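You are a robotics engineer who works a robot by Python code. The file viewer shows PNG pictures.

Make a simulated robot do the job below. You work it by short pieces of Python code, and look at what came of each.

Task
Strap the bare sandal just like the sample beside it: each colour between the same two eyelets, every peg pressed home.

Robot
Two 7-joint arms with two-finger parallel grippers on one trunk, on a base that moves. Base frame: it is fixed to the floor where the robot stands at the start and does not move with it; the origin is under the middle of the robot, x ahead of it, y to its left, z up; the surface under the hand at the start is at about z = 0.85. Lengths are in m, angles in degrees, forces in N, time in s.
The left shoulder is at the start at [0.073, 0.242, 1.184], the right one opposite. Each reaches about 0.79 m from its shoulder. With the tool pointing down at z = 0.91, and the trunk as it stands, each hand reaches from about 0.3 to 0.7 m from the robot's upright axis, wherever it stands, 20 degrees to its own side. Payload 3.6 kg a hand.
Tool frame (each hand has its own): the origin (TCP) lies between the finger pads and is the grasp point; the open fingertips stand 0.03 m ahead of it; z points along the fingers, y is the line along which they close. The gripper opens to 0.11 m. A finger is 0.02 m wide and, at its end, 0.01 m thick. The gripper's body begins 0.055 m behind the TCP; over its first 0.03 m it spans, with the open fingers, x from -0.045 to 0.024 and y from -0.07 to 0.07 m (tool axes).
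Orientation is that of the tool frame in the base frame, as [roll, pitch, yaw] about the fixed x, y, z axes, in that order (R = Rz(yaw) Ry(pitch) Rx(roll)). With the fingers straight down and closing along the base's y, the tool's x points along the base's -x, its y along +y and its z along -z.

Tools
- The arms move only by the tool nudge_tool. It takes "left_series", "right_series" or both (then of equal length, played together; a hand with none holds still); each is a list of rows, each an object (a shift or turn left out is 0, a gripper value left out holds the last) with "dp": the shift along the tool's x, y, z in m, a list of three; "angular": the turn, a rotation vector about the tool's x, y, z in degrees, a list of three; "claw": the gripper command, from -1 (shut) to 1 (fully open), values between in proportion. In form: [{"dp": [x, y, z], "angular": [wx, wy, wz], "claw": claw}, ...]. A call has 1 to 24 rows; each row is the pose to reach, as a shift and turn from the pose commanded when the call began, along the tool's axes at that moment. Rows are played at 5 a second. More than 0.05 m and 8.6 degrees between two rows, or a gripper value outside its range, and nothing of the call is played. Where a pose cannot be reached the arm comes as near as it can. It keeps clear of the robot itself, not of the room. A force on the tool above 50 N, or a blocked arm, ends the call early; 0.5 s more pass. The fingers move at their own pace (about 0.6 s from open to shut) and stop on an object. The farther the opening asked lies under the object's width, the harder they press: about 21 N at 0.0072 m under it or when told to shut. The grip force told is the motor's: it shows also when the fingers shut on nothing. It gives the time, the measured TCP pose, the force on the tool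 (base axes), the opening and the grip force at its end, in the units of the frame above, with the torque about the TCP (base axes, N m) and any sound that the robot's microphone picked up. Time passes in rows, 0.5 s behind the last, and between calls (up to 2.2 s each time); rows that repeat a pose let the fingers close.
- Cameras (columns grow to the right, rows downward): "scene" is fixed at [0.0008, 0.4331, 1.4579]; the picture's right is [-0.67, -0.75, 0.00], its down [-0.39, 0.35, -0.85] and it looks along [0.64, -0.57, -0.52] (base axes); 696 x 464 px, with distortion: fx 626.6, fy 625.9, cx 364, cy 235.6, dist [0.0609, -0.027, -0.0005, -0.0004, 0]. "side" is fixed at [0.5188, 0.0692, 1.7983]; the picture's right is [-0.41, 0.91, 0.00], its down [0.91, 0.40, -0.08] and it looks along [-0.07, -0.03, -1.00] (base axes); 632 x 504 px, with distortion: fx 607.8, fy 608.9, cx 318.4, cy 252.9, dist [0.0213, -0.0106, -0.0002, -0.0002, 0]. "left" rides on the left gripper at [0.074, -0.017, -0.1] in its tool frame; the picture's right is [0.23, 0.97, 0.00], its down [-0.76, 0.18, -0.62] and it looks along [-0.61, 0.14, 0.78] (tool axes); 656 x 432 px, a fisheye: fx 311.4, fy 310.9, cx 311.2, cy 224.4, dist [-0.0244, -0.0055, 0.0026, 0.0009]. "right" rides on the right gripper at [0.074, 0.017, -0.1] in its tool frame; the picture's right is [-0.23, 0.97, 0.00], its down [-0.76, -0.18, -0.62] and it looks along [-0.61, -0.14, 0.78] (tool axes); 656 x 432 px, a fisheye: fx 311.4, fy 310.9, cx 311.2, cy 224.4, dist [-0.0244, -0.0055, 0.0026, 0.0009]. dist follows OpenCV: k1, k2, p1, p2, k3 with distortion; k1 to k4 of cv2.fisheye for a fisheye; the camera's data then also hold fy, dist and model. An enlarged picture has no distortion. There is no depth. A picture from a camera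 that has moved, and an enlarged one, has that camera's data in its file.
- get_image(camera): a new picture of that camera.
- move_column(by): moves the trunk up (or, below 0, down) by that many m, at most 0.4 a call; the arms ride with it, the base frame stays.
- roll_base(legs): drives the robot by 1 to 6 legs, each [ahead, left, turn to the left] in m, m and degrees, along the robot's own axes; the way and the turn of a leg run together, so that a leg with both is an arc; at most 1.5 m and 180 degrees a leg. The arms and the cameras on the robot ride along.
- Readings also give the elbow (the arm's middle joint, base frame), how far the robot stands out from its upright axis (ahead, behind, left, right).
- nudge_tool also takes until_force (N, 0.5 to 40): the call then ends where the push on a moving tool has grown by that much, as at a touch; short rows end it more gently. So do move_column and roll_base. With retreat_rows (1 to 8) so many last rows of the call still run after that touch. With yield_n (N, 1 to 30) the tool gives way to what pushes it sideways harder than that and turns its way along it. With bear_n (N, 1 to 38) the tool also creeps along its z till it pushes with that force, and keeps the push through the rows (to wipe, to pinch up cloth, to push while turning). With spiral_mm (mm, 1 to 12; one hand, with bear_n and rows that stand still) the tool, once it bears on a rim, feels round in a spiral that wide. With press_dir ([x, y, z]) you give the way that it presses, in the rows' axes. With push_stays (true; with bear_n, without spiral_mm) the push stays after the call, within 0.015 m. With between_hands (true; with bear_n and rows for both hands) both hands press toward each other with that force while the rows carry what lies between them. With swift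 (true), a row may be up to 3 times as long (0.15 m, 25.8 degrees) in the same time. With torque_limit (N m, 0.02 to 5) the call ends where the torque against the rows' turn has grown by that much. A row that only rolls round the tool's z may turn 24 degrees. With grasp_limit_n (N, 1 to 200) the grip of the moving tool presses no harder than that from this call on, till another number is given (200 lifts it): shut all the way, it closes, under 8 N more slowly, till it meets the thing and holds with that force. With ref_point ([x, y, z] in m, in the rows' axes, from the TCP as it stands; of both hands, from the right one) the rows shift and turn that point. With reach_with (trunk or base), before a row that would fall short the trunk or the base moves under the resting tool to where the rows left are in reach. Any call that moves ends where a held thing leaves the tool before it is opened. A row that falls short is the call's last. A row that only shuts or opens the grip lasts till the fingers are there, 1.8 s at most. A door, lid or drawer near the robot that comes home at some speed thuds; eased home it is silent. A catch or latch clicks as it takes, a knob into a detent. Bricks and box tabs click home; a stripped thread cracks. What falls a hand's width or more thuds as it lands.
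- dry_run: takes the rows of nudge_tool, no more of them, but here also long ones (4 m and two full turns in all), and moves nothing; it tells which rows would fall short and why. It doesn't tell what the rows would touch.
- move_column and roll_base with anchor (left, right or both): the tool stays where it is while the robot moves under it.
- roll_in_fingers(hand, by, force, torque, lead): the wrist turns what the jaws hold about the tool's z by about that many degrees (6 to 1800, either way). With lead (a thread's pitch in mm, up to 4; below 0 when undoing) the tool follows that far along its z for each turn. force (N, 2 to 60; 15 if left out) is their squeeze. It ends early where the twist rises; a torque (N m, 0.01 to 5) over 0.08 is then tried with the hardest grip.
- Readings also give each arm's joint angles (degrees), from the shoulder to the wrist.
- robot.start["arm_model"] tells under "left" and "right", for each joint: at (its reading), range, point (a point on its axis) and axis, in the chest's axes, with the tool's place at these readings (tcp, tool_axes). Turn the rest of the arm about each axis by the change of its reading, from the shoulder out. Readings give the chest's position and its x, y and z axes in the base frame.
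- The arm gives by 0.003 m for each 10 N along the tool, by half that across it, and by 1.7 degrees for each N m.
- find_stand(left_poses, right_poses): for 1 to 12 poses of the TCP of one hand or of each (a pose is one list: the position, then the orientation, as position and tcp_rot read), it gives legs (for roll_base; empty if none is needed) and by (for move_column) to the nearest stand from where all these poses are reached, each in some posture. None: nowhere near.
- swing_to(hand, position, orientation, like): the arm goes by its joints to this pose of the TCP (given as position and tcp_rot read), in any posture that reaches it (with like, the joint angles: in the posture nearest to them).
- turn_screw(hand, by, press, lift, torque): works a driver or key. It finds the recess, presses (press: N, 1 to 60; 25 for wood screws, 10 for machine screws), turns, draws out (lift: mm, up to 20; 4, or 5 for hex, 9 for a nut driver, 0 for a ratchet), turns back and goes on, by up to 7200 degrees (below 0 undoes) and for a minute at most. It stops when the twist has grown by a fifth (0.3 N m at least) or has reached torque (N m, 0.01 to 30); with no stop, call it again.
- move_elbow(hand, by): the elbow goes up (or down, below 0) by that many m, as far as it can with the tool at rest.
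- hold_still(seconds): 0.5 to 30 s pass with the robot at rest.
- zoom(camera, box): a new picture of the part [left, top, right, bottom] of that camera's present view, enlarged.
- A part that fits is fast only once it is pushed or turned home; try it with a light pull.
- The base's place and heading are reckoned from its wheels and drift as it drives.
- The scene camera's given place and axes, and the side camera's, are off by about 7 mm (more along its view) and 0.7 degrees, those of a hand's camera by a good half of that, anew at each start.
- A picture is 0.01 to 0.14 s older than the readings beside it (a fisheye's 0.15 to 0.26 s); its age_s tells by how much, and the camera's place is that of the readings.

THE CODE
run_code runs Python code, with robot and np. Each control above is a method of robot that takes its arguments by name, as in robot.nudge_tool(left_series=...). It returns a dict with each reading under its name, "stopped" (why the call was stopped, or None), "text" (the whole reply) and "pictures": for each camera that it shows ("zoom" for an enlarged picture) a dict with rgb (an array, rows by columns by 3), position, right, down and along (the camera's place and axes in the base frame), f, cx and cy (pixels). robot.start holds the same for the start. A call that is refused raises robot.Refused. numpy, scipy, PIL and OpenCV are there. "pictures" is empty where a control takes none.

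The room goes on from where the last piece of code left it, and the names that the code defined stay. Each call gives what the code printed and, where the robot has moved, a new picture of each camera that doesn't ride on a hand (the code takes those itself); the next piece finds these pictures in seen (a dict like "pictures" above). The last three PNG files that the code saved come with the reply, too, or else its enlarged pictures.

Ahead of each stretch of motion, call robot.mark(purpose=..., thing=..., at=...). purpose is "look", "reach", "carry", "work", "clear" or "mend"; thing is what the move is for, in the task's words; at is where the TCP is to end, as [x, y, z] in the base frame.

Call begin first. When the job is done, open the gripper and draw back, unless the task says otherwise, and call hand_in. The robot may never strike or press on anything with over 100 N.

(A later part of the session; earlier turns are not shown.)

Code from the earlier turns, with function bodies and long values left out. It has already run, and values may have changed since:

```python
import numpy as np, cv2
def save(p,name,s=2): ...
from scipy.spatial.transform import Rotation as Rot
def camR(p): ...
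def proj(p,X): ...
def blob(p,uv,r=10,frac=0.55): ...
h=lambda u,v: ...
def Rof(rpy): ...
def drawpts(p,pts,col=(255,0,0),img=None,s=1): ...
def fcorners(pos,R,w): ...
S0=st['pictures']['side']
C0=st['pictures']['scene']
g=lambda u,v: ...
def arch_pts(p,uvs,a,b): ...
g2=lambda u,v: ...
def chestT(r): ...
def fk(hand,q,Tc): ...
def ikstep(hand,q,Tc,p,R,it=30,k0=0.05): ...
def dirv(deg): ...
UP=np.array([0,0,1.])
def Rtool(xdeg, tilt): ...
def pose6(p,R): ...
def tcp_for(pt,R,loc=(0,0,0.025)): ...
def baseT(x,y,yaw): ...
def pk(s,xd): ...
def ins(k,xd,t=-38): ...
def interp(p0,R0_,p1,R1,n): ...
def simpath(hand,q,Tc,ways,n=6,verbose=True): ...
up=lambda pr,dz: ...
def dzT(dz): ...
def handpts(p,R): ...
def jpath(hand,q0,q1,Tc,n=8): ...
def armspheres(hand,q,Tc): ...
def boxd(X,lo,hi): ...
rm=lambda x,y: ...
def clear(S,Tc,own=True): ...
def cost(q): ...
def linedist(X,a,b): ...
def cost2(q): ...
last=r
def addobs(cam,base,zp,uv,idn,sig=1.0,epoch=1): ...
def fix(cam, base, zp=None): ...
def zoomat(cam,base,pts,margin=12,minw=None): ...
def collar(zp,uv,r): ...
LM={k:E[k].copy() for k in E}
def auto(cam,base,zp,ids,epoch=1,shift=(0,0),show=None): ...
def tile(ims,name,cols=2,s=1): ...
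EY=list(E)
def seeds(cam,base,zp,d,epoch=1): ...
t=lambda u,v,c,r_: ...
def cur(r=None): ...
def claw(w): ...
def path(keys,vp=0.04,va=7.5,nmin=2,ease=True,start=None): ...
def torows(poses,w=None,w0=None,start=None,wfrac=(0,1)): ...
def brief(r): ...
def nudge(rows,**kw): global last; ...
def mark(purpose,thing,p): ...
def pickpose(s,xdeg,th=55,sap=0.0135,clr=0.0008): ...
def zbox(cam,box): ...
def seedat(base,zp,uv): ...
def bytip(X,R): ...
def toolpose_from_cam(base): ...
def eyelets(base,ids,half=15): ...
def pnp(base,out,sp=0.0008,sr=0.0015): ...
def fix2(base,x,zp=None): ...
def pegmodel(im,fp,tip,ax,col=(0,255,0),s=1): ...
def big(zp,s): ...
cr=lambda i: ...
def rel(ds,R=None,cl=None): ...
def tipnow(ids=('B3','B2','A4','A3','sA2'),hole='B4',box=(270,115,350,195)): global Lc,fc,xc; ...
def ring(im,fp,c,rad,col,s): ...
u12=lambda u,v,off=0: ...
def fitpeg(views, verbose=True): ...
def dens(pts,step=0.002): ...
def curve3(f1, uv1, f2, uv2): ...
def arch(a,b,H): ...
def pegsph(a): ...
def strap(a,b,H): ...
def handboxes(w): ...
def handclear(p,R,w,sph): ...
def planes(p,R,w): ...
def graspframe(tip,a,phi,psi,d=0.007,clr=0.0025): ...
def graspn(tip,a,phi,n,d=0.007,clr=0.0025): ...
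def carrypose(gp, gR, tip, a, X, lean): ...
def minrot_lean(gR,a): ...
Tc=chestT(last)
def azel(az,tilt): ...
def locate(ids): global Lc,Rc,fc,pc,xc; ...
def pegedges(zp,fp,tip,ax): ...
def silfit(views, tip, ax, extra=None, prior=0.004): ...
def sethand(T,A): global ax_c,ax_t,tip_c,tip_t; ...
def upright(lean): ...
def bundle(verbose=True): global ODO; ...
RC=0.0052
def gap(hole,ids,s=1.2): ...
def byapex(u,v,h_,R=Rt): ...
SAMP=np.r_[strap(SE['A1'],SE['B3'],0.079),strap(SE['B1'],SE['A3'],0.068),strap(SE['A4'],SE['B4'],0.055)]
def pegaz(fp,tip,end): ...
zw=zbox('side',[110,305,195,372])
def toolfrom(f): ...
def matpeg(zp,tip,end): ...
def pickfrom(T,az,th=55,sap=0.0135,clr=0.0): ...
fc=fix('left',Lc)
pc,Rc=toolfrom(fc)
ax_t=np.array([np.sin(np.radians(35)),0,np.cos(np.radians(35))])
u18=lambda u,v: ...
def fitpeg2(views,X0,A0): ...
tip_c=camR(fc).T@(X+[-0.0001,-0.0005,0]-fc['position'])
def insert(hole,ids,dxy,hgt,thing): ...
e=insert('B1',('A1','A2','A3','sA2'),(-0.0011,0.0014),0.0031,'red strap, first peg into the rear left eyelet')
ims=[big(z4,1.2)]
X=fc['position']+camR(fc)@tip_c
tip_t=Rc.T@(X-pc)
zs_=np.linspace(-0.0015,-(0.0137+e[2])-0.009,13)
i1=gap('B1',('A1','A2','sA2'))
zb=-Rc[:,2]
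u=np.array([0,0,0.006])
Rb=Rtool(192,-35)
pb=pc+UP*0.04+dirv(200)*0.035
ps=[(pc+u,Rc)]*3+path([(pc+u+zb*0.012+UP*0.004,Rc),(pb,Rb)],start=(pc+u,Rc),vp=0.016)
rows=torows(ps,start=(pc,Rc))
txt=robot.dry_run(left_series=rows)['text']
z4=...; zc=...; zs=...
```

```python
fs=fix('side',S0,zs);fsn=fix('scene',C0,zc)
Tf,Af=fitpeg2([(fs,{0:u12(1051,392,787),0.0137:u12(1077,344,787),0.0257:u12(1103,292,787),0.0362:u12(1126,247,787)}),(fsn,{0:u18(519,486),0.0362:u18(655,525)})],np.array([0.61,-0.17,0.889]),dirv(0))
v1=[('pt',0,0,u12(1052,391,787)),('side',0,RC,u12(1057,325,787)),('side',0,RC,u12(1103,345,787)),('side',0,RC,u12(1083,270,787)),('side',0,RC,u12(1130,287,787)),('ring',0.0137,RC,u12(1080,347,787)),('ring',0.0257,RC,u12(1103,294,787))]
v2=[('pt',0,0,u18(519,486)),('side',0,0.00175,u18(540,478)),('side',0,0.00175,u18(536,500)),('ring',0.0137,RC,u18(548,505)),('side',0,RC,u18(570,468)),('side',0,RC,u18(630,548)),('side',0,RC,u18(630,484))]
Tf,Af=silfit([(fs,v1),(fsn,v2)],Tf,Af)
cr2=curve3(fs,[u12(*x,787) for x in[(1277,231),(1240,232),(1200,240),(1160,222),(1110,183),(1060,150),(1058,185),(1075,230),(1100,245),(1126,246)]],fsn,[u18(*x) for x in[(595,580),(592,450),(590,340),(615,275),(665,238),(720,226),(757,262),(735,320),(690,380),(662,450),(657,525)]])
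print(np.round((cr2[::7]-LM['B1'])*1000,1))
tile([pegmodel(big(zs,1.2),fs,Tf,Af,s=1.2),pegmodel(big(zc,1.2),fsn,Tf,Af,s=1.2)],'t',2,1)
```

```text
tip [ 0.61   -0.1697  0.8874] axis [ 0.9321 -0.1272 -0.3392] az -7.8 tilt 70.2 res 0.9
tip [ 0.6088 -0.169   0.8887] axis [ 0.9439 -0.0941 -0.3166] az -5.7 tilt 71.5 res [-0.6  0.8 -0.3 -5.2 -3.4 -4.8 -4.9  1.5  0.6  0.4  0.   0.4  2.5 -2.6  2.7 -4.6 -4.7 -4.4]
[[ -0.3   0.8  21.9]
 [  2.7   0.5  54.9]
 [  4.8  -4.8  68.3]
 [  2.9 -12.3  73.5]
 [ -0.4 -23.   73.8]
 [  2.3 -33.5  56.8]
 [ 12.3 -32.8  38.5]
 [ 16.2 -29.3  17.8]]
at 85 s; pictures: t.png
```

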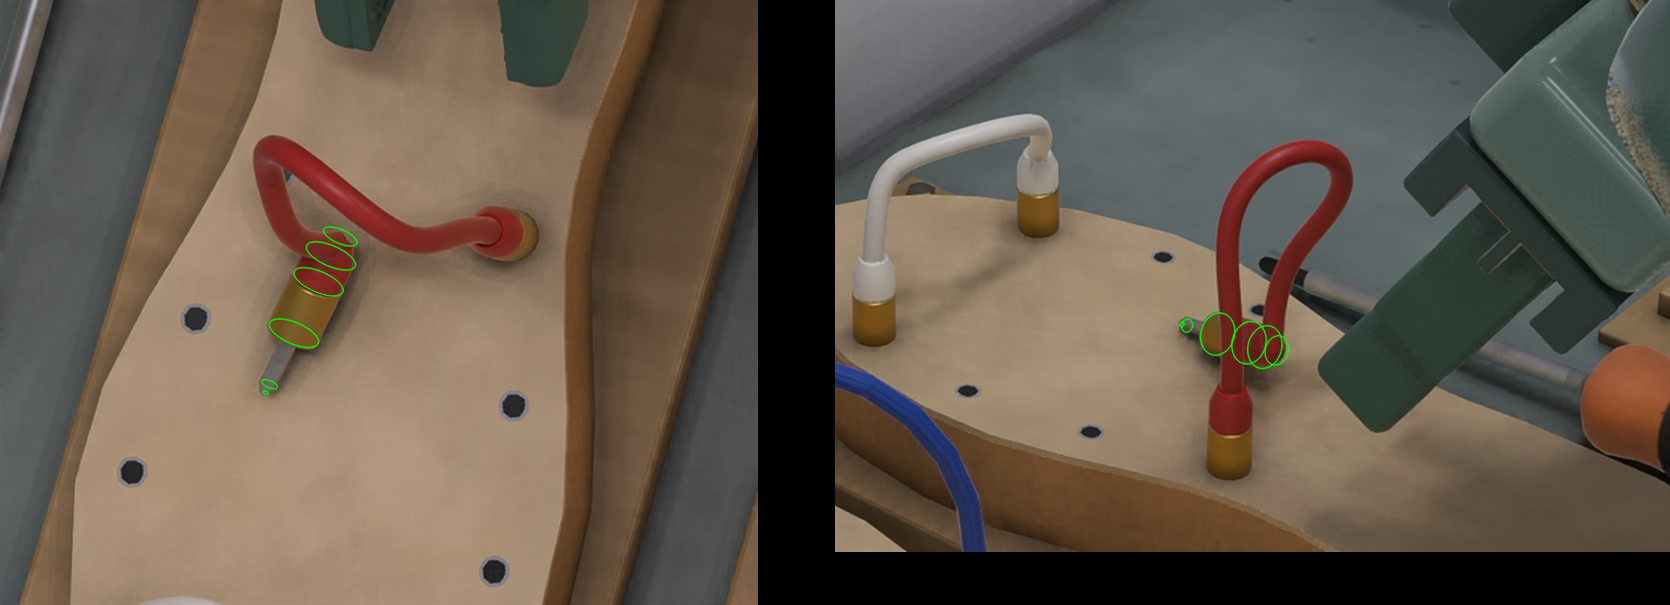

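```python
cw2=curve3(fix('side',S0,zw),[((u/0.8-1312),v/0.8) for u,v in[(1106,155),(1135,135),(1185,126),(1230,145),(1265,180),(1295,212),(1320,224),(1345,220)]],fsn,[u18(*x) for x in[(305,235),(308,205),(295,185),(230,195),(160,217),(95,245),(65,295),(58,390)]])
print(np.round((cw2[::7]-LM['A3'])*1000))
WH=np.r_[pegsph(LM['A4'])[:4],pegsph(LM['B4'])[:4],np.c_[cw2,np.full(len(cw2),0.0026)]]
rigid=np.array(pegsph(LM['B1'])[:4]);cord=np.c_[cr2,np.full(len(cr2),0.0026)]
for az in(-5.7,2,6):
  for phi in(20,24):
    Av=azel(az,71.5);Tv=Tf-Af*0.024+Av*0.024
    gp,gR=graspframe(Tv,Av,phi,0,d=0.006,clr=0.003)
    o=[(min(handclear(gp-gR[:,2]*d,gR,0.018,s_)[1] for d in np.arange(0,0.06,0.004))) for s_ in(rigid,cord[:len(cord)//2],cord[len(cord)//2:])]
    print(az,phi,planes(gp,gR,0.018),o)
    for lean in(55,65,75):
        ip,iR=carrypose(gp,gR,Tv,Av,LM['A3']-UP*0.0137,lean);print('   ',lean,handclear(ip,iR,0.01,SAMP),handclear(ip,iR,0.01,WH),handclear(ip,iR,0.016,WH[:8]),planes(ip,iR,0.01))
```

```text
[[31. 13. 20.]
 [21. 21. 34.]
 [14. 30. 44.]
 [11. 40. 49.]
 [12. 48. 49.]
 [15. 55. 48.]
 [18. 62. 47.]
 [21. 69. 41.]
 [20. 74. 31.]]
-5.7 20 ('tip+', np.float64(2.1), 'wall', 159) [np.float64(-2.1), np.float64(-2.6), np.float64(1.0)]
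    55 ('cam', np.float64(50.3)) ('fin-', np.float64(1.6)) ('tip+', np.float64(4.0)) ('tip+', np.float64(2.6), 'wall', 8)
    65 ('cam', np.float64(33.0)) ('fin+', np.float64(0.2)) ('tip+', np.float64(1.7)) ('tip+', np.float64(2.6), 'wall', 20)
    75 ('cam', np.float64(30.1)) ('fin+', np.float64(-2.5)) ('tip+', np.float64(2.5)) ('tip+', np.float64(2.6), 'wall', 35)
-5.7 24 ('tip+', np.float64(2.5), 'wall', 159) [np.float64(-0.6), np.float64(-2.6), np.float64(0.3)]
    55 ('cam', np.float64(46.2)) ('fin-', np.float64(-1.0)) ('tip+', np.float64(3.1)) ('tip+', np.float64(2.6), 'wall', -1)
    65 ('cam', np.float64(25.1)) ('fin+', np.float64(-1.5)) ('tip+', np.float64(1.0)) ('tip+', np.float64(2.6), 'wall', 12)
    75 ('cam', np.float64(19.7)) ('fin+', np.float64(-2.6)) ('tip+', np.float64(2.4)) ('tip+', np.float64(2.6), 'wall', 30)
2 20 ('tip+', np.float64(2.1), 'wall', 161) [np.float64(-1.6), np.float64(-0.4), np.float64(2.5)]
    55 ('cam', np.float64(50.3)) ('fin-', np.float64(1.6)) ('tip+', np.float64(4.0)) ('tip+', np.float64(2.6), 'wall', 8)
    65 ('cam', np.float64(33.0)) ('fin+', np.float64(0.2)) ('tip+', np.float64(1.7)) ('tip+', np.float64(2.6), 'wall', 20)
    75 ('cam', np.float64(30.1)) ('fin+', np.float64(-2.5)) ('tip+', np.float64(2.5)) ('tip+', np.float64(2.6), 'wall', 35)
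2 24 ('tip+', np.float64(2.5), 'wall', 161) [np.float64(-1.1), np.float64(-0.4), np.float64(2.1)]
    55 ('cam', np.float64(46.2)) ('fin-', np.float64(-1.0)) ('tip+', np.float64(3.1)) ('tip+', np.float64(2.6), 'wall', -1)
    65 ('cam', np.float64(25.1)) ('fin+', np.float64(-1.5)) ('tip+', np.float64(1.0)) ('tip+', np.float64(2.6), 'wall', 12)
    75 ('cam', np.float64(19.7)) ('fin+', np.float64(-2.6)) ('tip+', np.float64(2.4)) ('tip+', np.float64(2.6), 'wall', 30)
6 20 ('tip+', np.float64(2.1), 'wall', 162) [np.float64(-0.1), np.float64(1.0), np.float64(3.4)]
    55 ('cam', np.float64(50.3)) ('fin-', np.float64(1.6)) ('tip+', np.float64(4.0)) ('tip+', np.float64(2.6), 'wall', 8)
    65 ('cam', np.float64(33.0)) ('fin+', np.float64(0.2)) ('tip+', np.float64(1.7)) ('tip+', np.float64(2.6), 'wall', 20)
    75 ('cam', np.float64(30.1)) ('fin+', np.float64(-2.5)) ('tip+', np.float64(2.5)) ('tip+', np.float64(2.6), 'wall', 35)
6 24 ('tip+', np.float64(2.5), 'wall', 162) [np.float64(0.3), np.float64(1.0), np.float64(3.2)]
    55 ('cam', np.float64(46.2)) ('fin-', np.float64(-1.0)) ('tip+', np.float64(3.1)) ('tip+', np.float64(2.6), 'wall', -1)
    65 ('cam', np.float64(25.1)) ('fin+', np.float64(-1.5)) ('tip+', np.float64(1.0)) ('tip+', np.float64(2.6), 'wall', 12)
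    75 ('cam', np.float64(19.7)) ('fin+', np.float64(-2.6)) ('tip+', np.float64(2.4)) ('tip+', np.float64(2.6), 'wall', 30)
at 85 s; pictures: none, as the robot has not moved
```

```python
_hb=handboxes
def handboxes(w):
    B=_hb(w)
    for s,n in((1,'+'),(-1,'-')):
        y=sorted([s*w/2,s*(w/2+0.0152)]);B['fin'+n]=([-0.011,y[0],-0.04],[0.011,y[1],0.006])
    return B
locate(('A1','A2','A3','sA2'))
Av=azel(5,71.5);Tv=Tf-Af*0.026+Av*0.026-dirv(95)*0.001
gp,gR=graspframe(Tv,Av,20,0,d=0.006,clr=0.0035)
for slope in(38,48,56):
    ad=dirv(5)*np.cos(np.radians(slope))-UP*np.sin(np.radians(slope))
    print(slope,[(min(handclear(gp-ad*d,gR,0.018,s_)[1] for d in np.arange(0,0.07,0.003))) for s_ in(rigid,cord[:len(cord)//2],cord[len(cord)//2:])])
ad=dirv(5)*np.cos(np.radians(48))-UP*np.sin(np.radians(48))
pre=(gp-ad*0.062,gR);print(gp,pre[0],handclear(*pre,0.018,cord))
def rollpath(p0,R0_,p1,R1,n,bump=np.zeros(3),sign=1):
    v=np.cross(R0_[:,2],R1[:,2]);an=np.arccos(np.clip(R0_[:,2]@R1[:,2],-1,1));v=v/np.linalg.norm(v)*an
    Rm=(Rot.from_rotvec(v).as_matrix()@R0_).T@R1;ro=np.arctan2(Rm[1,0],Rm[0,0])
    if ro*sign<0: ro+=sign*2*np.pi
    w=np.ones(n);w[0]=0.75;w[-1]=0.6;ts=np.cumsum(w)/w.sum();print('roll',np.degrees(ro))
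    return [(p0+(p1-p0)*t+bump*np.sin(np.pi*t),Rot.from_rotvec(v*t).as_matrix()@R0_@Rot.from_rotvec([0,0,ro*t]).as_matrix()) for t in ts]
ps=rollpath(pc,Rc,*pre,24,bump=np.array([0,0,0.012]))
q=last['left_joint angles']
for i,(pp,RR) in enumerate(ps):
    q,ep,er,pts=ikstep('left',q,Tc,pp,RR,10)
    if i%2==1: print(np.round(pp,3),handclear(pp,RR,0.02,np.r_[cord,rigid]),handclear(pp,RR,0.02,SAMP),planes(pp,RR,0.02)[:2],np.round(q),np.round(pts[5],2))
rowsT=torows(ps,start=(pc,Rc),w=0.018);print(robot.dry_run(left_series=rowsT)['text'])
```

```text
pnp [ 0.63 -0.64 -0.47] [-0.09 -0.11  0.19] res 0.03
tool by camera [ 0.5115 -0.1585  0.9519] reading [0.5126, -0.1599, 0.9523]
38 [np.float64(2.0), np.float64(3.1), np.float64(3.6)]
48 [np.float64(2.0), np.float64(3.1), np.float64(3.5)]
56 [np.float64(2.0), np.float64(1.8), np.float64(-0.6)]
[ 0.5672 -0.169   0.9171] [ 0.5258 -0.1726  0.9632] ('tip-', np.float64(6.5))
roll 185.53366384593608
[ 0.513 -0.16   0.956] ('tip+', np.float64(23.1)) ('tip+', np.float64(85.6)) ('tip-', np.float64(34.4)) [ 125.   -6. -123.  125.   92.  -87.  156.] [ 0.4  -0.18  1.11]
[ 0.514 -0.161  0.959] ('tip+', np.float64(18.5)) ('tip+', np.float64(85.5)) ('tip-', np.float64(36.0)) [ 121.   -4. -120.  125.   92.  -95.  142.] [ 0.4  -0.18  1.11]
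[ 0.515 -0.162  0.963] ('tip+', np.float64(15.5)) ('tip+', np.float64(86.6)) ('tip-', np.float64(37.9)) [ 118.   -2. -117.  126.   93. -101.  127.] [ 0.4  -0.18  1.11]
[ 0.516 -0.163  0.966] ('tip+', np.float64(8.6)) ('tip+', np.float64(90.2)) ('tip-', np.float64(40.0)) [ 116.   -2. -116.  126.   93. -106.  113.] [ 0.4  -0.18  1.11]
[ 0.517 -0.164  0.968] ('tip+', np.float64(3.7)) ('tip+', np.float64(95.9)) ('tip-', np.float64(42.5)) [ 114.   -1. -115.  126.   92. -110.   98.] [ 0.39 -0.18  1.11]
[ 0.519 -0.166  0.97 ] ('tip+', np.float64(4.0)) ('tip+', np.float64(102.6)) ('tip-', np.float64(45.2)) [ 112.   -1. -114.  126.   92. -113.   84.] [ 0.39 -0.18  1.11]
[ 0.52  -0.167  0.97 ] ('tip+', np.float64(2.9)) ('tip-', np.float64(101.3)) ('tip-', np.float64(44.6)) [ 111.   -1. -114.  127.   91. -115.   69.] [ 0.39 -0.18  1.11]
[ 0.521 -0.168  0.97 ] ('tip+', np.float64(2.6)) ('tip-', np.float64(97.5)) ('tip-', np.float64(44.1)) [ 110.   -1. -114.  127.   91. -117.   55.] [ 0.39 -0.18  1.1 ]
[ 0.522 -0.169  0.969] ('tip+', np.float64(3.5)) ('tip-', np.float64(95.3)) ('tip-', np.float64(44.2)) [ 110.   -2. -115.  127.   90. -119.   40.] [ 0.38 -0.18  1.1 ]
[ 0.524 -0.17   0.967] ('tip+', np.float64(4.4)) ('tip-', np.float64(95.1)) ('tip-', np.float64(45.0)) [ 109.   -2. -116.  126.   89. -121.   26.] [ 0.38 -0.19  1.09]
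[ 0.525 -0.172  0.965] ('tip+', np.float64(6.7)) ('tip-', np.float64(97.0)) ('tip-', np.float64(46.5)) [ 109.   -3. -116.  126.   88. -122.   11.] [ 0.38 -0.19  1.09]
[ 0.526 -0.173  0.963] ('tip-', np.float64(7.2)) ('tip-', np.float64(99.1)) ('tip+', np.float64(48.3)) [ 108.   -3. -117.  126.   87. -123.   -0.] [ 0.38 -0.19  1.08]
left hand would fall short: row 19, 20, 21, 22, 23, 24 (row 19: the arm would meet the robot's body; short by 0.001 m and 8.0 degrees; another posture of the arm reaches the last pose; with reach_with the robot looks for a place from which the rows are in reach)
at 85 s; pictures: scene, side, 308_zoom.png, 309_zoom.png, 310_zoom.png
```

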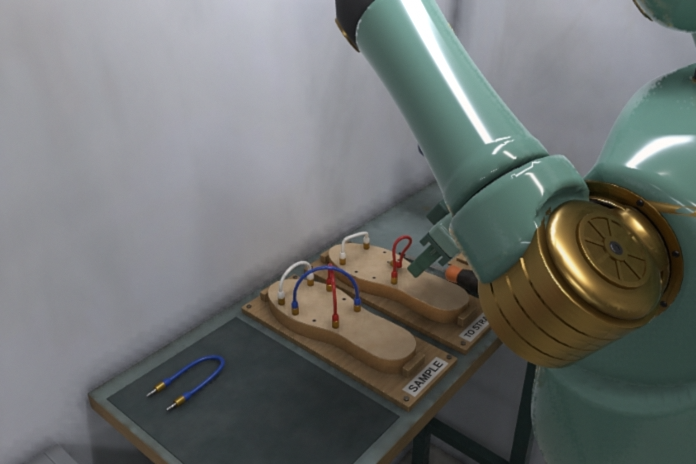

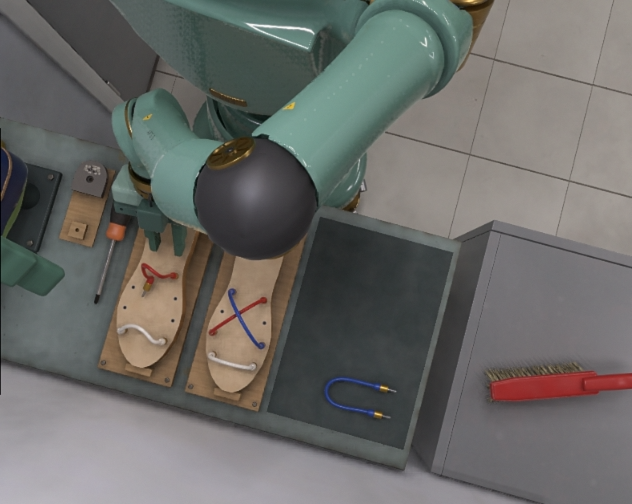

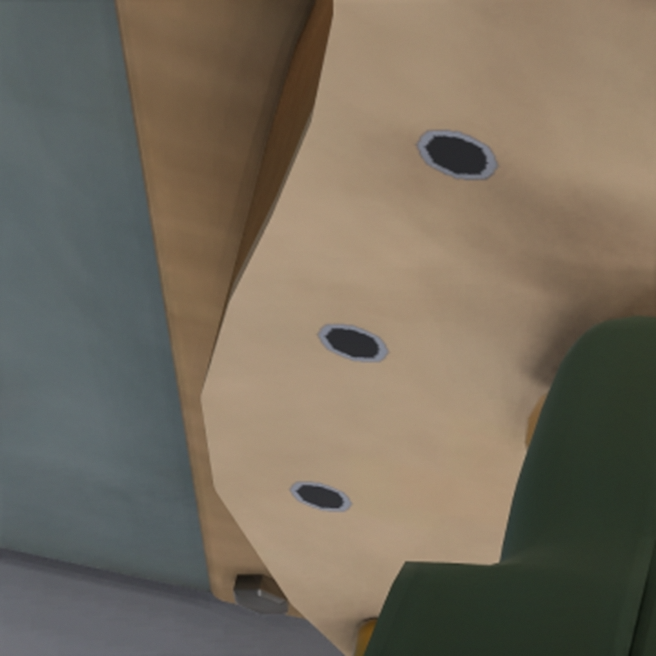

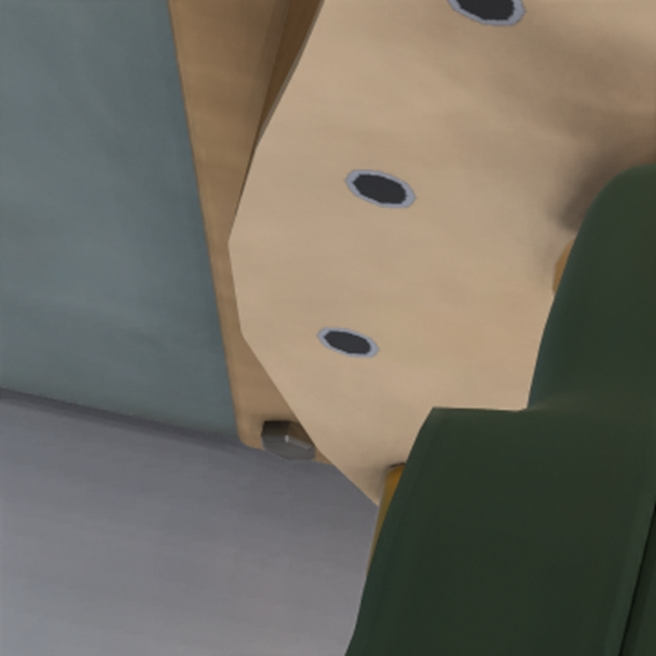

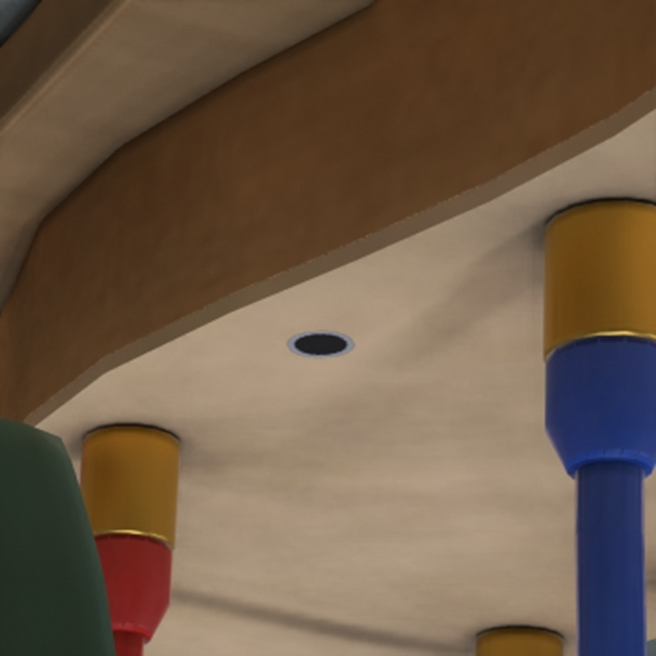

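```python
pre=(np.array([0.5165,-0.1735,0.958]),Rtool(5,39))
mid=(gp-ad*0.03,Rtool(5,50))
ps=rollpath(pc,Rc,*pre,24,bump=np.array([0,0,0.006]))
ps2=path([mid,(gp,gR)],start=pre,vp=0.012)
print([handclear(pp,RR,0.022,np.r_[cord,rigid])[1] for pp,RR in ps[::2]])
print([handclear(pp,RR,0.018,np.r_[cord,rigid])[1] for pp,RR in ps2],[round((pp-RR[:,2]*0.19)[0],3) for pp,RR in ps2])
rowsT=torows(ps,start=(pc,Rc),w=0.018);print(robot.dry_run(left_series=rowsT)['text'])
print(robot.dry_run(left_series=torows(ps[1::2]+ps2,start=(pc,Rc)))['text'])
```

```text
roll 185.96896860677384
[np.float64(25.1), np.float64(21.3), np.float64(18.2), np.float64(18.6), np.float64(12.2), np.float64(8.4), np.float64(9.4), np.float64(8.3), np.float64(6.7), np.float64(10.5), np.float64(15.2), np.float64(18.7)]
[np.float64(14.0), np.float64(6.5), np.float64(3.6), np.float64(3.5), np.float64(3.1), np.float64(2.4), np.float64(2.0)] [np.float64(0.398), np.float64(0.399), np.float64(0.4), np.float64(0.405), np.float64(0.411), np.float64(0.417), np.float64(0.419)]
left hand would fall short: row 23, 24 (row 23: joint 2, 7 at its end (1 is at the shoulder); short by 0.002 m and 169.0 degrees; another posture of the arm reaches the last pose; with reach_with the robot looks for a place from which the rows are in reach)
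left hand would fall short: row 12, 13, 14, 15, 16, 17, 18, 19 (row 12: joint 2, 7 at its end (1 is at the shoulder); short by 0.001 m and 165.0 degrees; another posture of the arm reaches the last pose; with reach_with the robot looks for a place from which the rows are in reach)
at 85 s; pictures: scene, side
```

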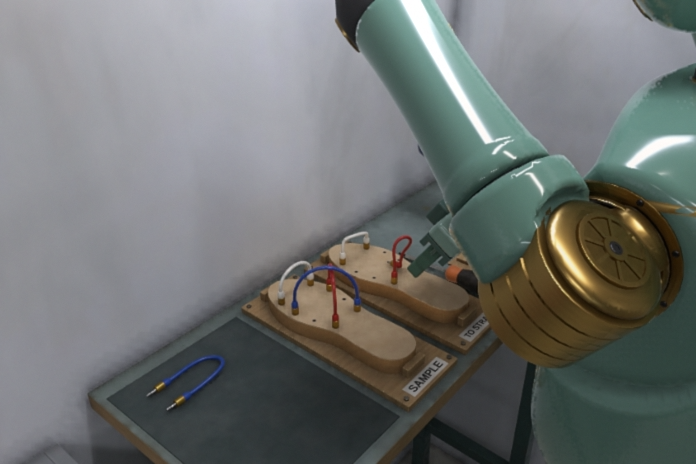

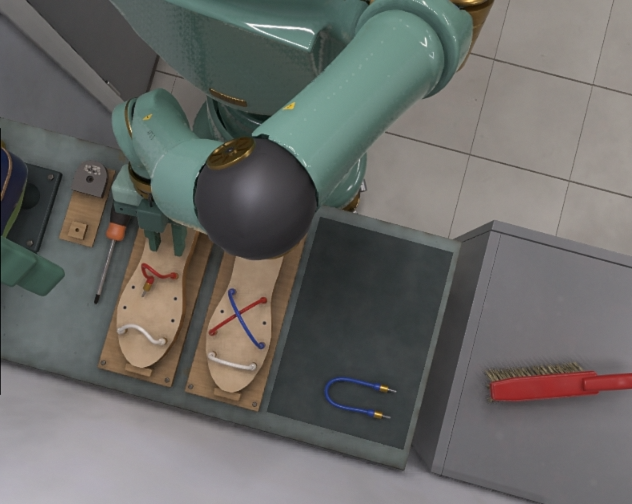

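```python
_tr=torows
def torows(*a,**k):
    rows=_tr(*a,**k);prev=np.zeros(3)
    for r_ in rows:
        v=np.array(r_['angular']);n=np.linalg.norm(v)
        if n>90:
            v2=v*(n-360)/n
            if np.linalg.norm(v2-prev)<np.linalg.norm(v-prev): v=v2
        r_['angular']=[float(x) for x in v];prev=v
    return rows
rowsT=torows(ps,start=(pc,Rc),w=0.018);t1=robot.dry_run(left_series=rowsT)['text'];print(t1)
t2=robot.dry_run(left_series=torows(ps[1::2]+ps2,start=(pc,Rc)))['text'];print(t2)
if 'every row' in t1 and 'every row' in t2:
    mark('reach','red strap, second peg',gp)
    nudge(rowsT)
    Lc=robot.get_image(camera='left')['pictures']['left'];save(Lc,'L',1.6)
    fp=fix('left',Lc);print({k:np.round(proj(fp,LM[k])[0]) for k in EY+['sA2','sB2']})
```

```text
every row is in reach
every row is in reach
{'t': 90.0, 'stopped': None, 'left_position': [0.5174, -0.1735, 0.9572], 'left_tcp_rot': [179.7, -38.8, 4.7], 'left_ft_force': [0.3, 0.3, 0.3], 'left_wrist_torque': [0.01, 0.03, 0.04], 'left_width': 0.0182, 'left_gripper_force': 0.0, 'left_joint angles': [127.8, -9.6, -124.8, 125.2, 85.8, -82.8, -12.6], 'left_elbow': [0.4691, 0.0061, 1.3193]}
["left joints allow a turn about the tool's z of: [160.0, -180.0]"]
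{'A1': array([328., 140.]), 'A2': array([345.,  96.]), 'A3': array([352.,  58.]), 'A4': array([344.,  22.]), 'B1': array([253., 130.]), 'B2': array([246.,  83.]), 'B3': array([247.,  43.]), 'B4': array([260.,  10.]), 'sA2': array([145.,  80.]), 'sB2': array([75., 84.])}
at 90 s; pictures: scene, side, L.png
```

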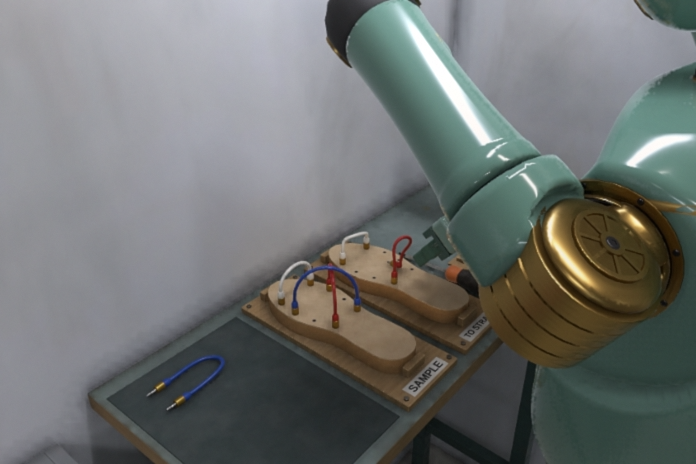

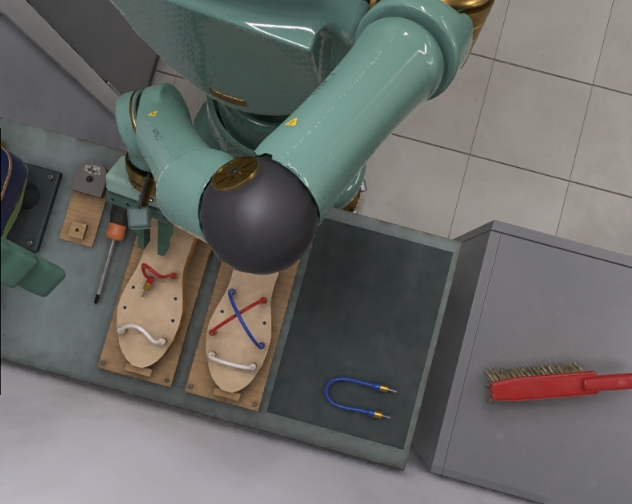

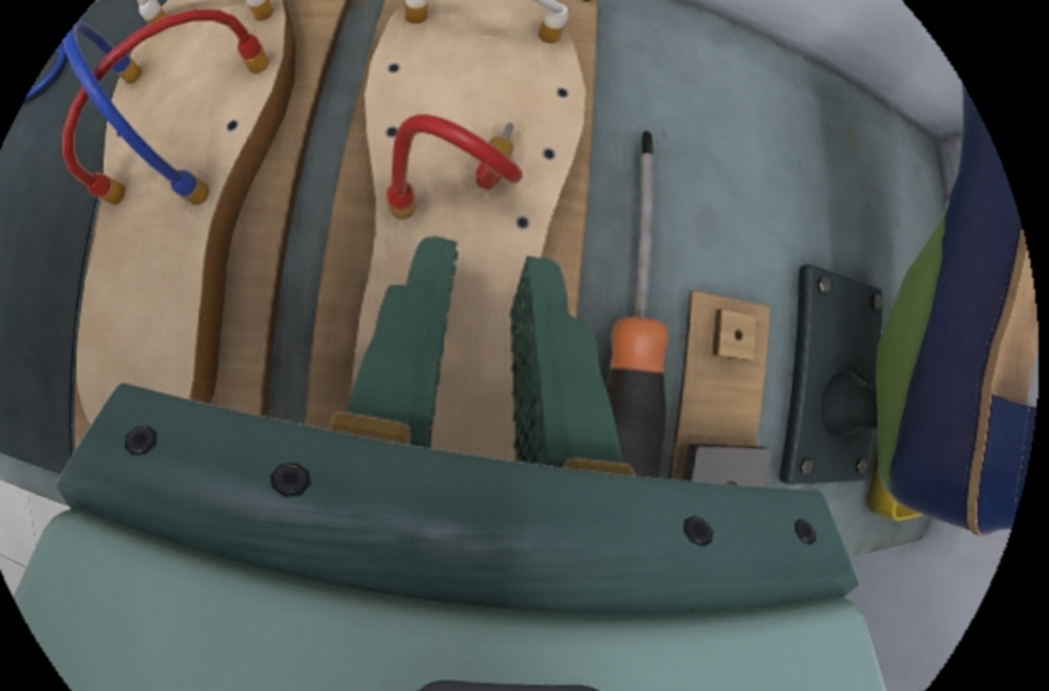

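```python
locate(('A1','A2','A3','B3','sA2'))
ps2=path([mid,(gp,gR)],start=(pc,Rc),vp=0.009)
nudge(torows(ps2,start=(pc,Rc)),until_force=2.5)
Lc=robot.get_image(camera='left')['pictures']['left'];save(Lc,'L',1.6)
fp=fix('left',Lc);print({k:np.round(proj(fp,LM[k])[0]) for k in EY+['sA2','sB2']})
z4=zbox('left',[240,115,370,245]);zc=zbox('scene',[365,225,430,295])
tile([pegmodel(big(z4,1.2),fix('left',Lc,z4),Tf,Af,s=1.2),big(zc,1.2)],'t',2,1)
```

```text
pnp [ 0.18 -0.8   0.58] [-0.14  0.11  0.42] res 0.03
tool by camera [ 0.5162 -0.1745  0.958 ] reading [0.5174, -0.1735, 0.9572]
{'t': 93.4, 'stopped': None, 'left_position': [0.5687, -0.1681, 0.9167], 'left_tcp_rot': [-179.6, -51.4, 4.4], 'left_ft_force': [1.0, -0.4, -0.7], 'left_wrist_torque': [0.05, -0.02, 0.01], 'left_width': 0.0182, 'left_gripper_force': 0.1, 'left_joint angles': [110.2, -6.7, -128.7, 116.8, 73.6, -103.1, -7.4], 'left_elbow': [0.499, 0.0218, 1.2278]}
["left joints allow a turn about the tool's z of: [170.0, -270.0]"]
{'A1': array([328., 234.]), 'A2': array([347., 174.]), 'A3': array([354., 123.]), 'A4': array([342.,  77.]), 'B1': array([228., 223.]), 'B2': array([219., 159.]), 'B3': array([221., 105.]), 'B4': array([239.,  63.]), 'sA2': array([ 98., 151.]), 'sB2': array([ 25., 149.])}
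at 93 s; pictures: scene, side, L.png, t.png
```

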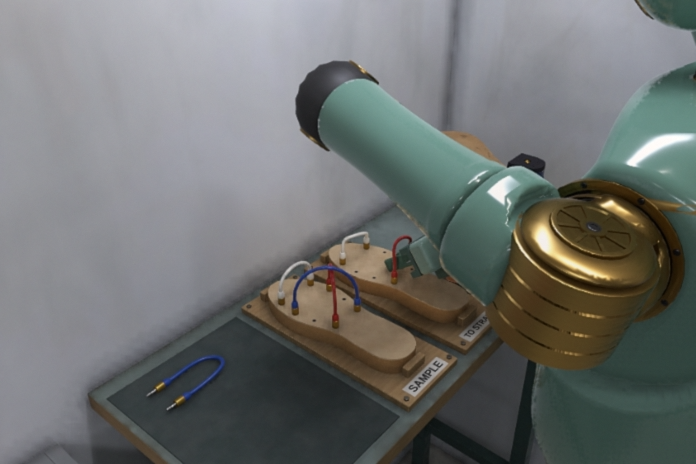

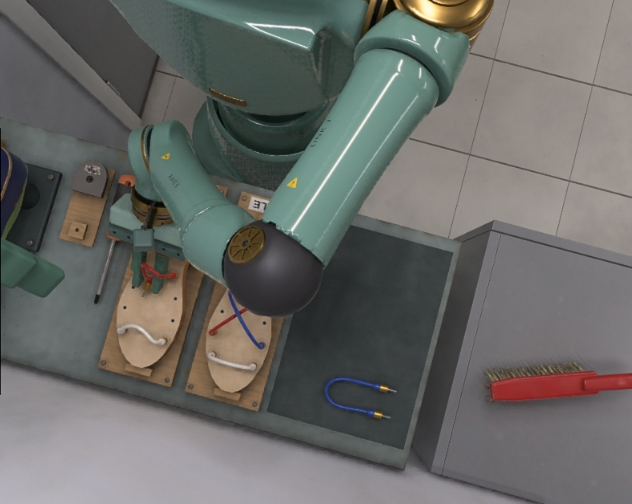

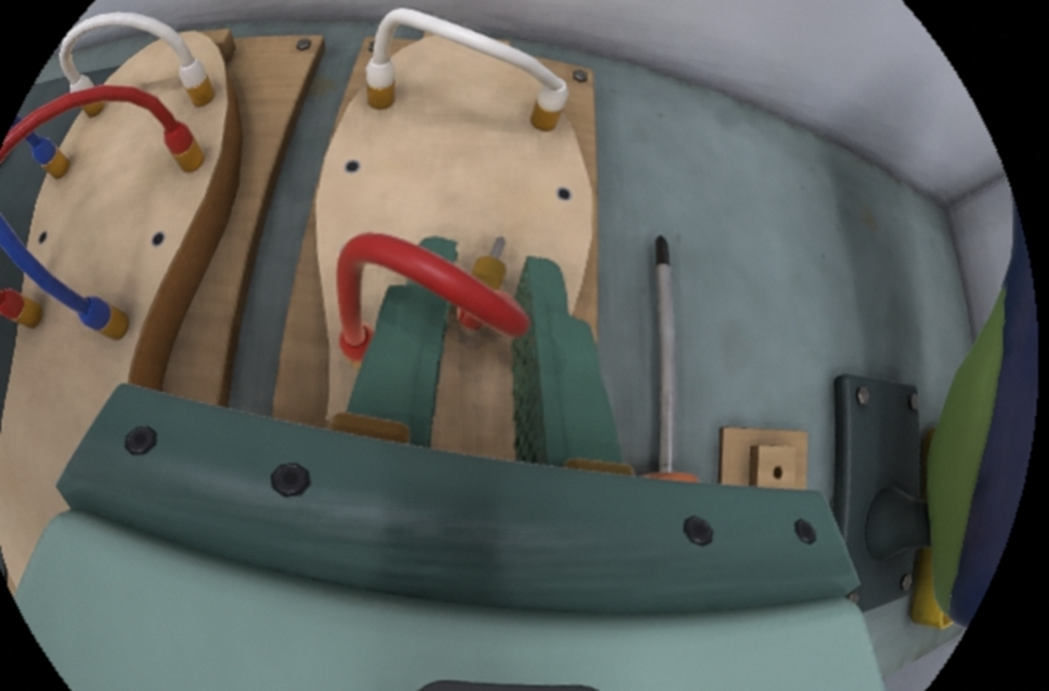

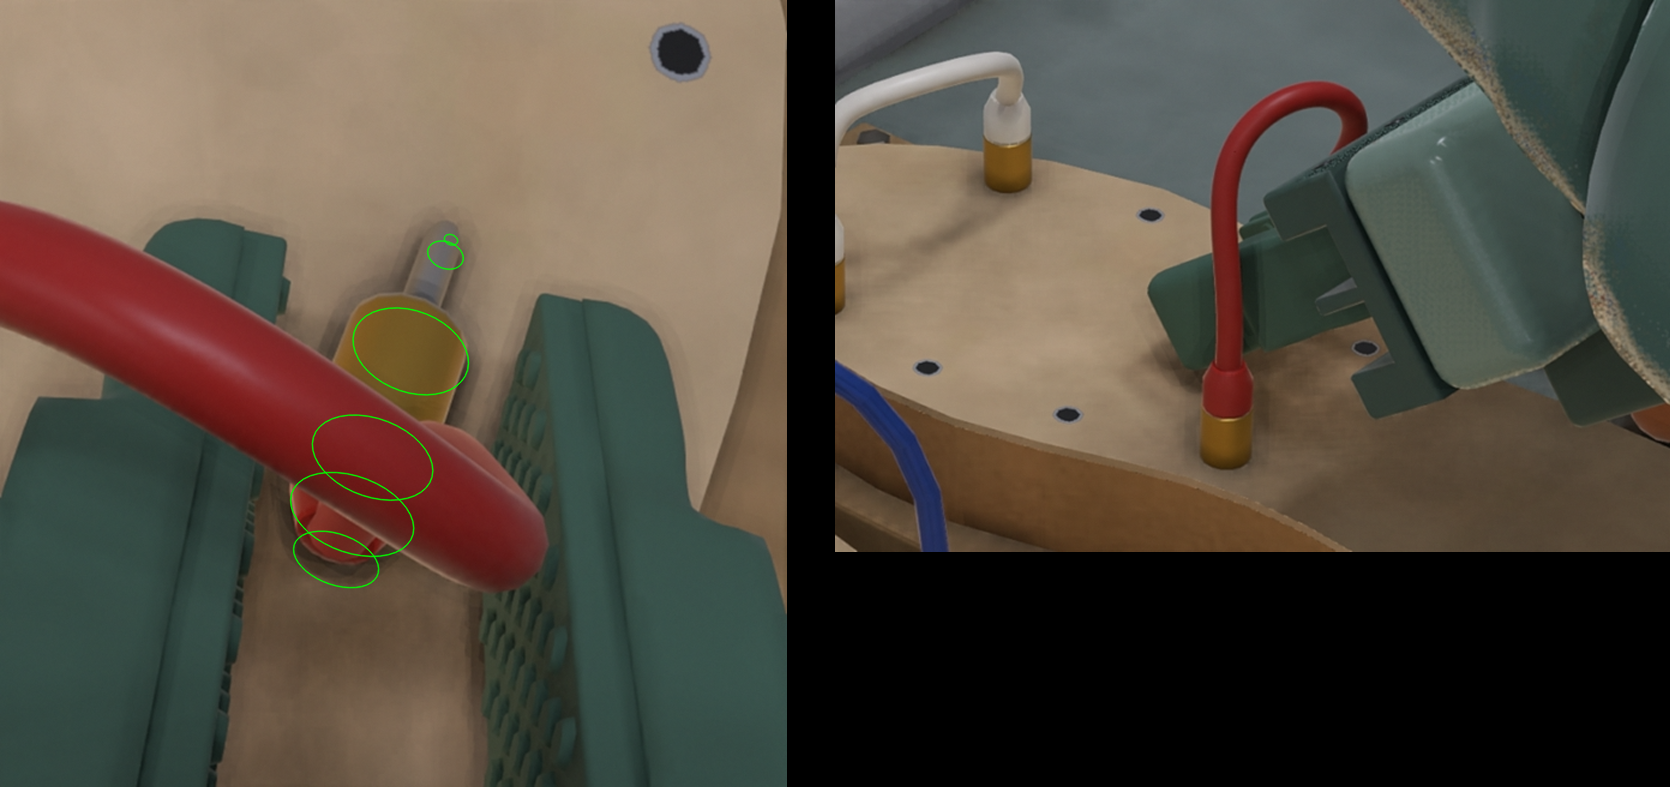

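```python
nudge([{'claw':claw(0.011)},{'claw':-1},{'claw':-1},{'claw':-1}])
locate(('A3','B3','sA2','sB2'))
z4=zbox('left',[255,125,355,225]);zs=zbox('side',[115,250,190,310])
fl=fix2(Lc,xc,z4);fs=fix('side',S0,zs)
tile([pegmodel(big(z4,1.2),fl,Tv,Av,s=1.2),pegmodel(big(zs,1.2),fs,Tv,Av,s=1.2)],'t',2,1)
```

```text
{'t': 94.5, 'stopped': None, 'left_position': [0.5698, -0.169, 0.9167], 'left_tcp_rot': [-179.5, -51.7, 4.4], 'left_ft_force': [-0.3, 0.1, -0.3], 'left_wrist_torque': [0.0, 0.0, 0.04], 'left_width': 0.0092, 'left_gripper_force': 20.8, 'left_joint angles': [110.0, -6.8, -129.0, 116.8, 73.3, -103.4, -6.9], 'left_elbow': [0.4984, 0.0194, 1.2263]}
['left_mean force: [-0.17, 0.05, -0.31]', 'right_mean force: [0.19, -0.07, -0.05]', "left joints allow a turn about the tool's z of: [170.0, -270.0]"]
pnp [-0.91 -0.37  0.2 ] [-0.03  0.08 -0.01] res 0.01
tool by camera [ 0.5678 -0.1682  0.9165] reading [0.5698, -0.169, 0.9167]
at 95 s; pictures: scene, side, t.png
```

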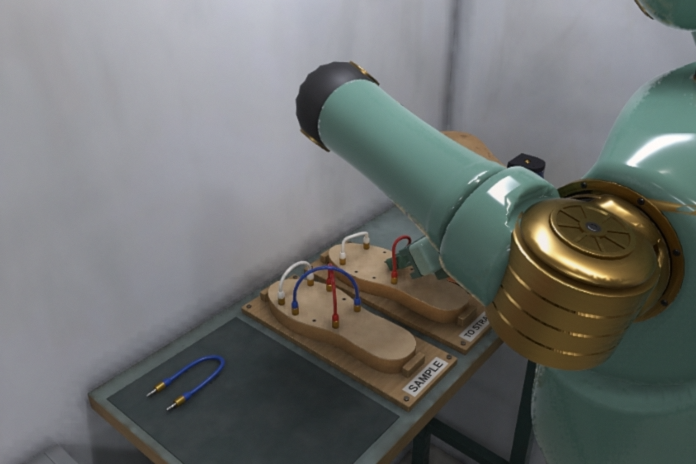

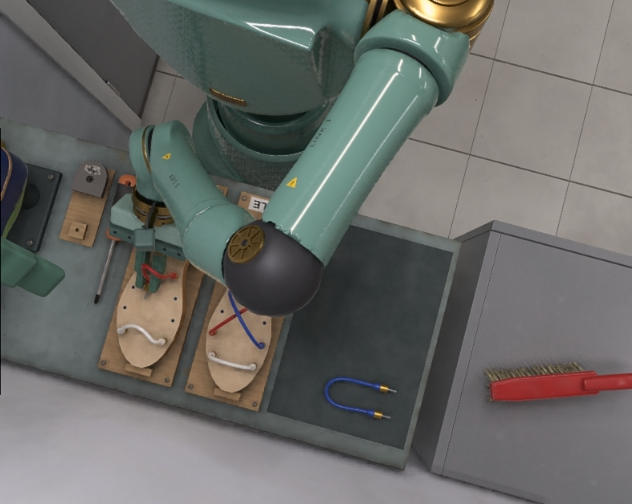

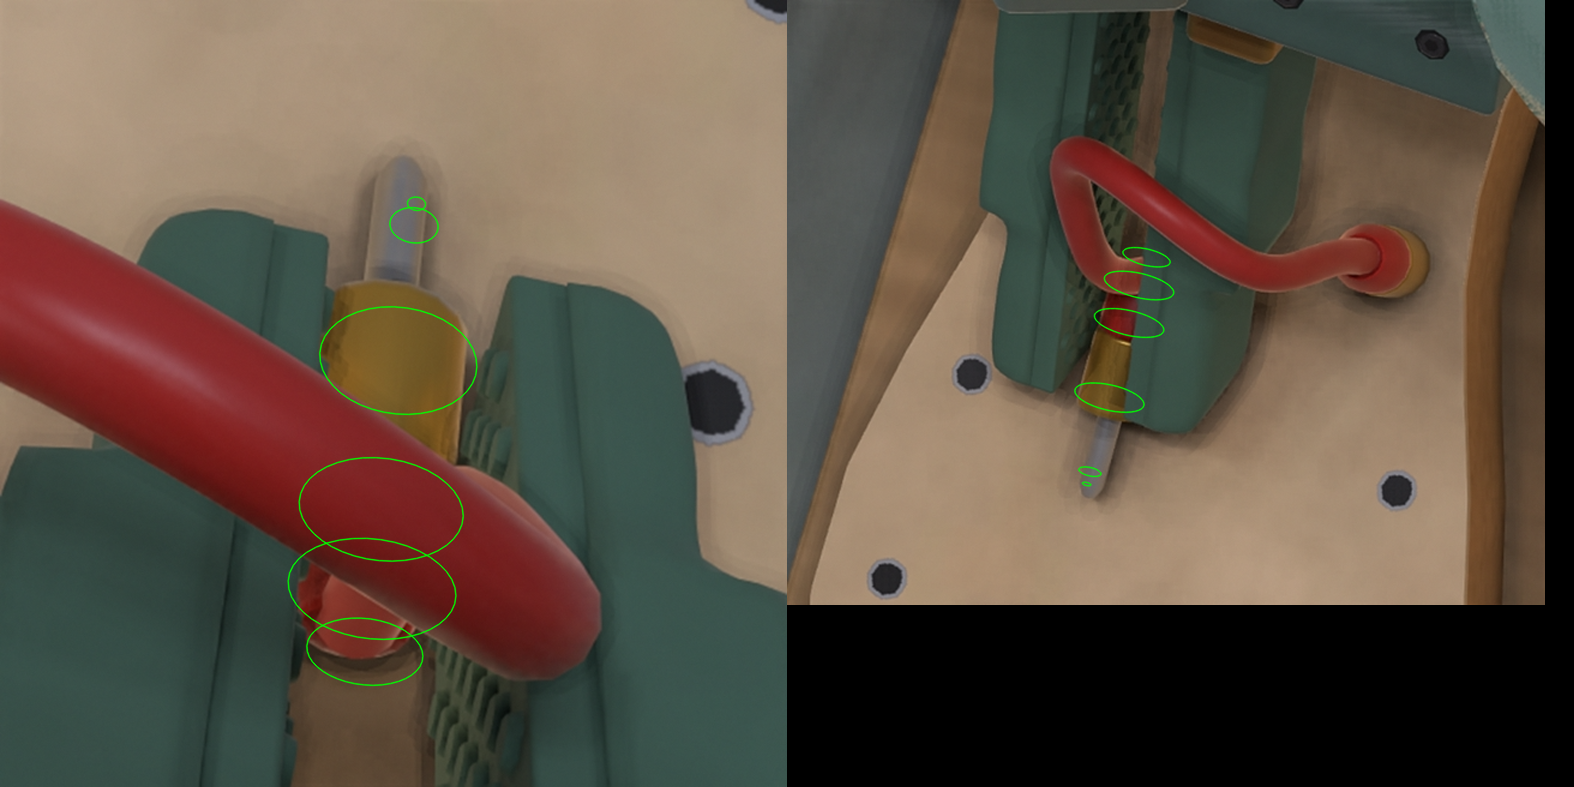

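```python
v1=[('pt',0,0,u12(404,163)),('ring',0.0137,RC,u12(385,280)),('ring',0.0137,RC,u12(445,297)),('ring',0.0137,RC,u12(340,286)),('side',0,RC,u12(468,340)),('side',0,RC,u12(457,450)),('side',0,0.00175,u12(365,270)),('side',0,0.00175,u12(419,275)),('side',0,0.00175,u12(374,200)),('side',0,0.00175,u12(427,205)),('ring',0.0362,0.0034,u12(360,657))]
v2=[('pt',0,0,u12(1090,496,787)),('side',0,0.00175,u12(1097,425,787)),('side',0,0.00175,u12(1120,432,787)),('side',0,RC,u12(1079,400,787)),('side',0,RC,u12(1092,345,787)),('ring',0.0137,RC,u12(1105,420,787)),('ring',0.0257,RC,u12(1122,343,787))]
T5,A5=silfit([(fl,v1),(fs,v2)],Tv+Av*0.002,Av,lambda t,a:[a@Rc[:,1]/0.02])
sethand(T5,A5);print(tip_t,ax_t,np.degrees(np.arctan2(ax_t[0],ax_t[2])))
tile([pegmodel(big(z4,1.2),fl,T5,A5,s=1.2),pegmodel(big(zs,1.2),fs,T5,A5,s=1.2)],'t',2,1)
H=LM['A3'];Rin=upright(66)
k1=bytip(T5+[0.006,-0.008,0.007],Rtool(3,45));k2=bytip(H+[0.0,-0.005,0.012],Rtool(14,12));k3=bytip(H+[0,0,0.007],Rin)
ps=path([k1,k2,k3],start=(pc,Rc),vp=0.02);print(len(ps))
for pp,RR in ps: print(np.round(pp+RR@tip_t,3),handclear(pp,RR,0.01,np.r_[SAMP,rigid]),handclear(pp,RR,0.01,WH),planes(pp,RR,0.01))
rows=torows(ps,start=(pc,Rc));print(robot.dry_run(left_series=rows)['text'])
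```

```text
tip [ 0.6107 -0.164   0.8892] axis [ 0.9617  0.0942 -0.2572] az 5.6 tilt 75.1 res [ 0.3 -2.3  0.2  0.5  1.2  0.8  1.4  1.  -0.3  0.4 -0.6  0.6  2.2  0.3  1.7 -0.4 -1.8  0.8 -2.4  0.3  1.3  0.7 -0.6]
[ 0.0054 -0.0004  0.0507] [ 0.3989 -0.011   0.9169] 23.513997474448203
16
[ 0.614 -0.169  0.894] ('fin-', np.float64(11.8)) ('tip-', np.float64(47.9)) ('tip+', np.float64(8.1), 'wall', 158)
[ 0.62  -0.176  0.897] ('fin-', np.float64(24.3)) ('tip-', np.float64(39.2)) ('tip-', np.float64(14.6), 'wall', 151)
[ 0.625 -0.182  0.899] ('fin-', np.float64(36.2)) ('tip-', np.float64(32.5)) ('tip-', np.float64(19.4), 'wall', 127)
[ 0.63  -0.186  0.9  ] ('fin-', np.float64(47.0)) ('tip-', np.float64(27.9)) ('tip-', np.float64(23.4), 'wall', 104)
[ 0.632 -0.19   0.901] ('fin-', np.float64(55.7)) ('tip-', np.float64(25.2)) ('tip-', np.float64(26.5), 'wall', 85)
[ 0.634 -0.191  0.9  ] ('tip-', np.float64(61.1)) ('tip-', np.float64(24.1)) ('tip-', np.float64(28.3), 'wall', 68)
[ 0.633 -0.192  0.899] ('tip-', np.float64(62.3)) ('tip-', np.float64(24.2)) ('tip-', np.float64(28.8), 'wall', 54)
[ 0.633 -0.192  0.898] ('tip-', np.float64(63.8)) ('tip-', np.float64(24.2)) ('tip-', np.float64(29.3), 'wall', 43)
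[ 0.633 -0.193  0.898] ('tip-', np.float64(65.7)) ('tip-', np.float64(24.0)) ('tip-', np.float64(29.5), 'wall', 36)
[ 0.633 -0.193  0.897] ('tip-', np.float64(67.7)) ('fin-', np.float64(23.1)) ('tip-', np.float64(28.5), 'wall', 29)
[ 0.634 -0.194  0.897] ('tip-', np.float64(69.4)) ('fin-', np.float64(21.9)) ('tip-', np.float64(27.6), 'wall', 25)
[ 0.634 -0.194  0.896] ('tip-', np.float64(70.7)) ('fin-', np.float64(20.4)) ('tip-', np.float64(26.6), 'wall', 25)
[ 0.635 -0.192  0.896] ('tip-', np.float64(70.6)) ('fin-', np.float64(17.8)) ('tip-', np.float64(25.7), 'wall', 27)
[ 0.634 -0.19   0.896] ('cam', np.float64(59.9)) ('fin-', np.float64(14.1)) ('tip-', np.float64(24.7), 'wall', 21)
[ 0.634 -0.188  0.895] ('cam', np.float64(47.3)) ('fin+', np.float64(10.0)) ('tip-', np.float64(23.9), 'wall', 18)
[ 0.633 -0.186  0.895] ('cam', np.float64(42.0)) ('fin+', np.float64(7.7)) ('tip-', np.float64(23.6), 'wall', 16)
every row is in reach
at 95 s; pictures: scene, side, t.png
```

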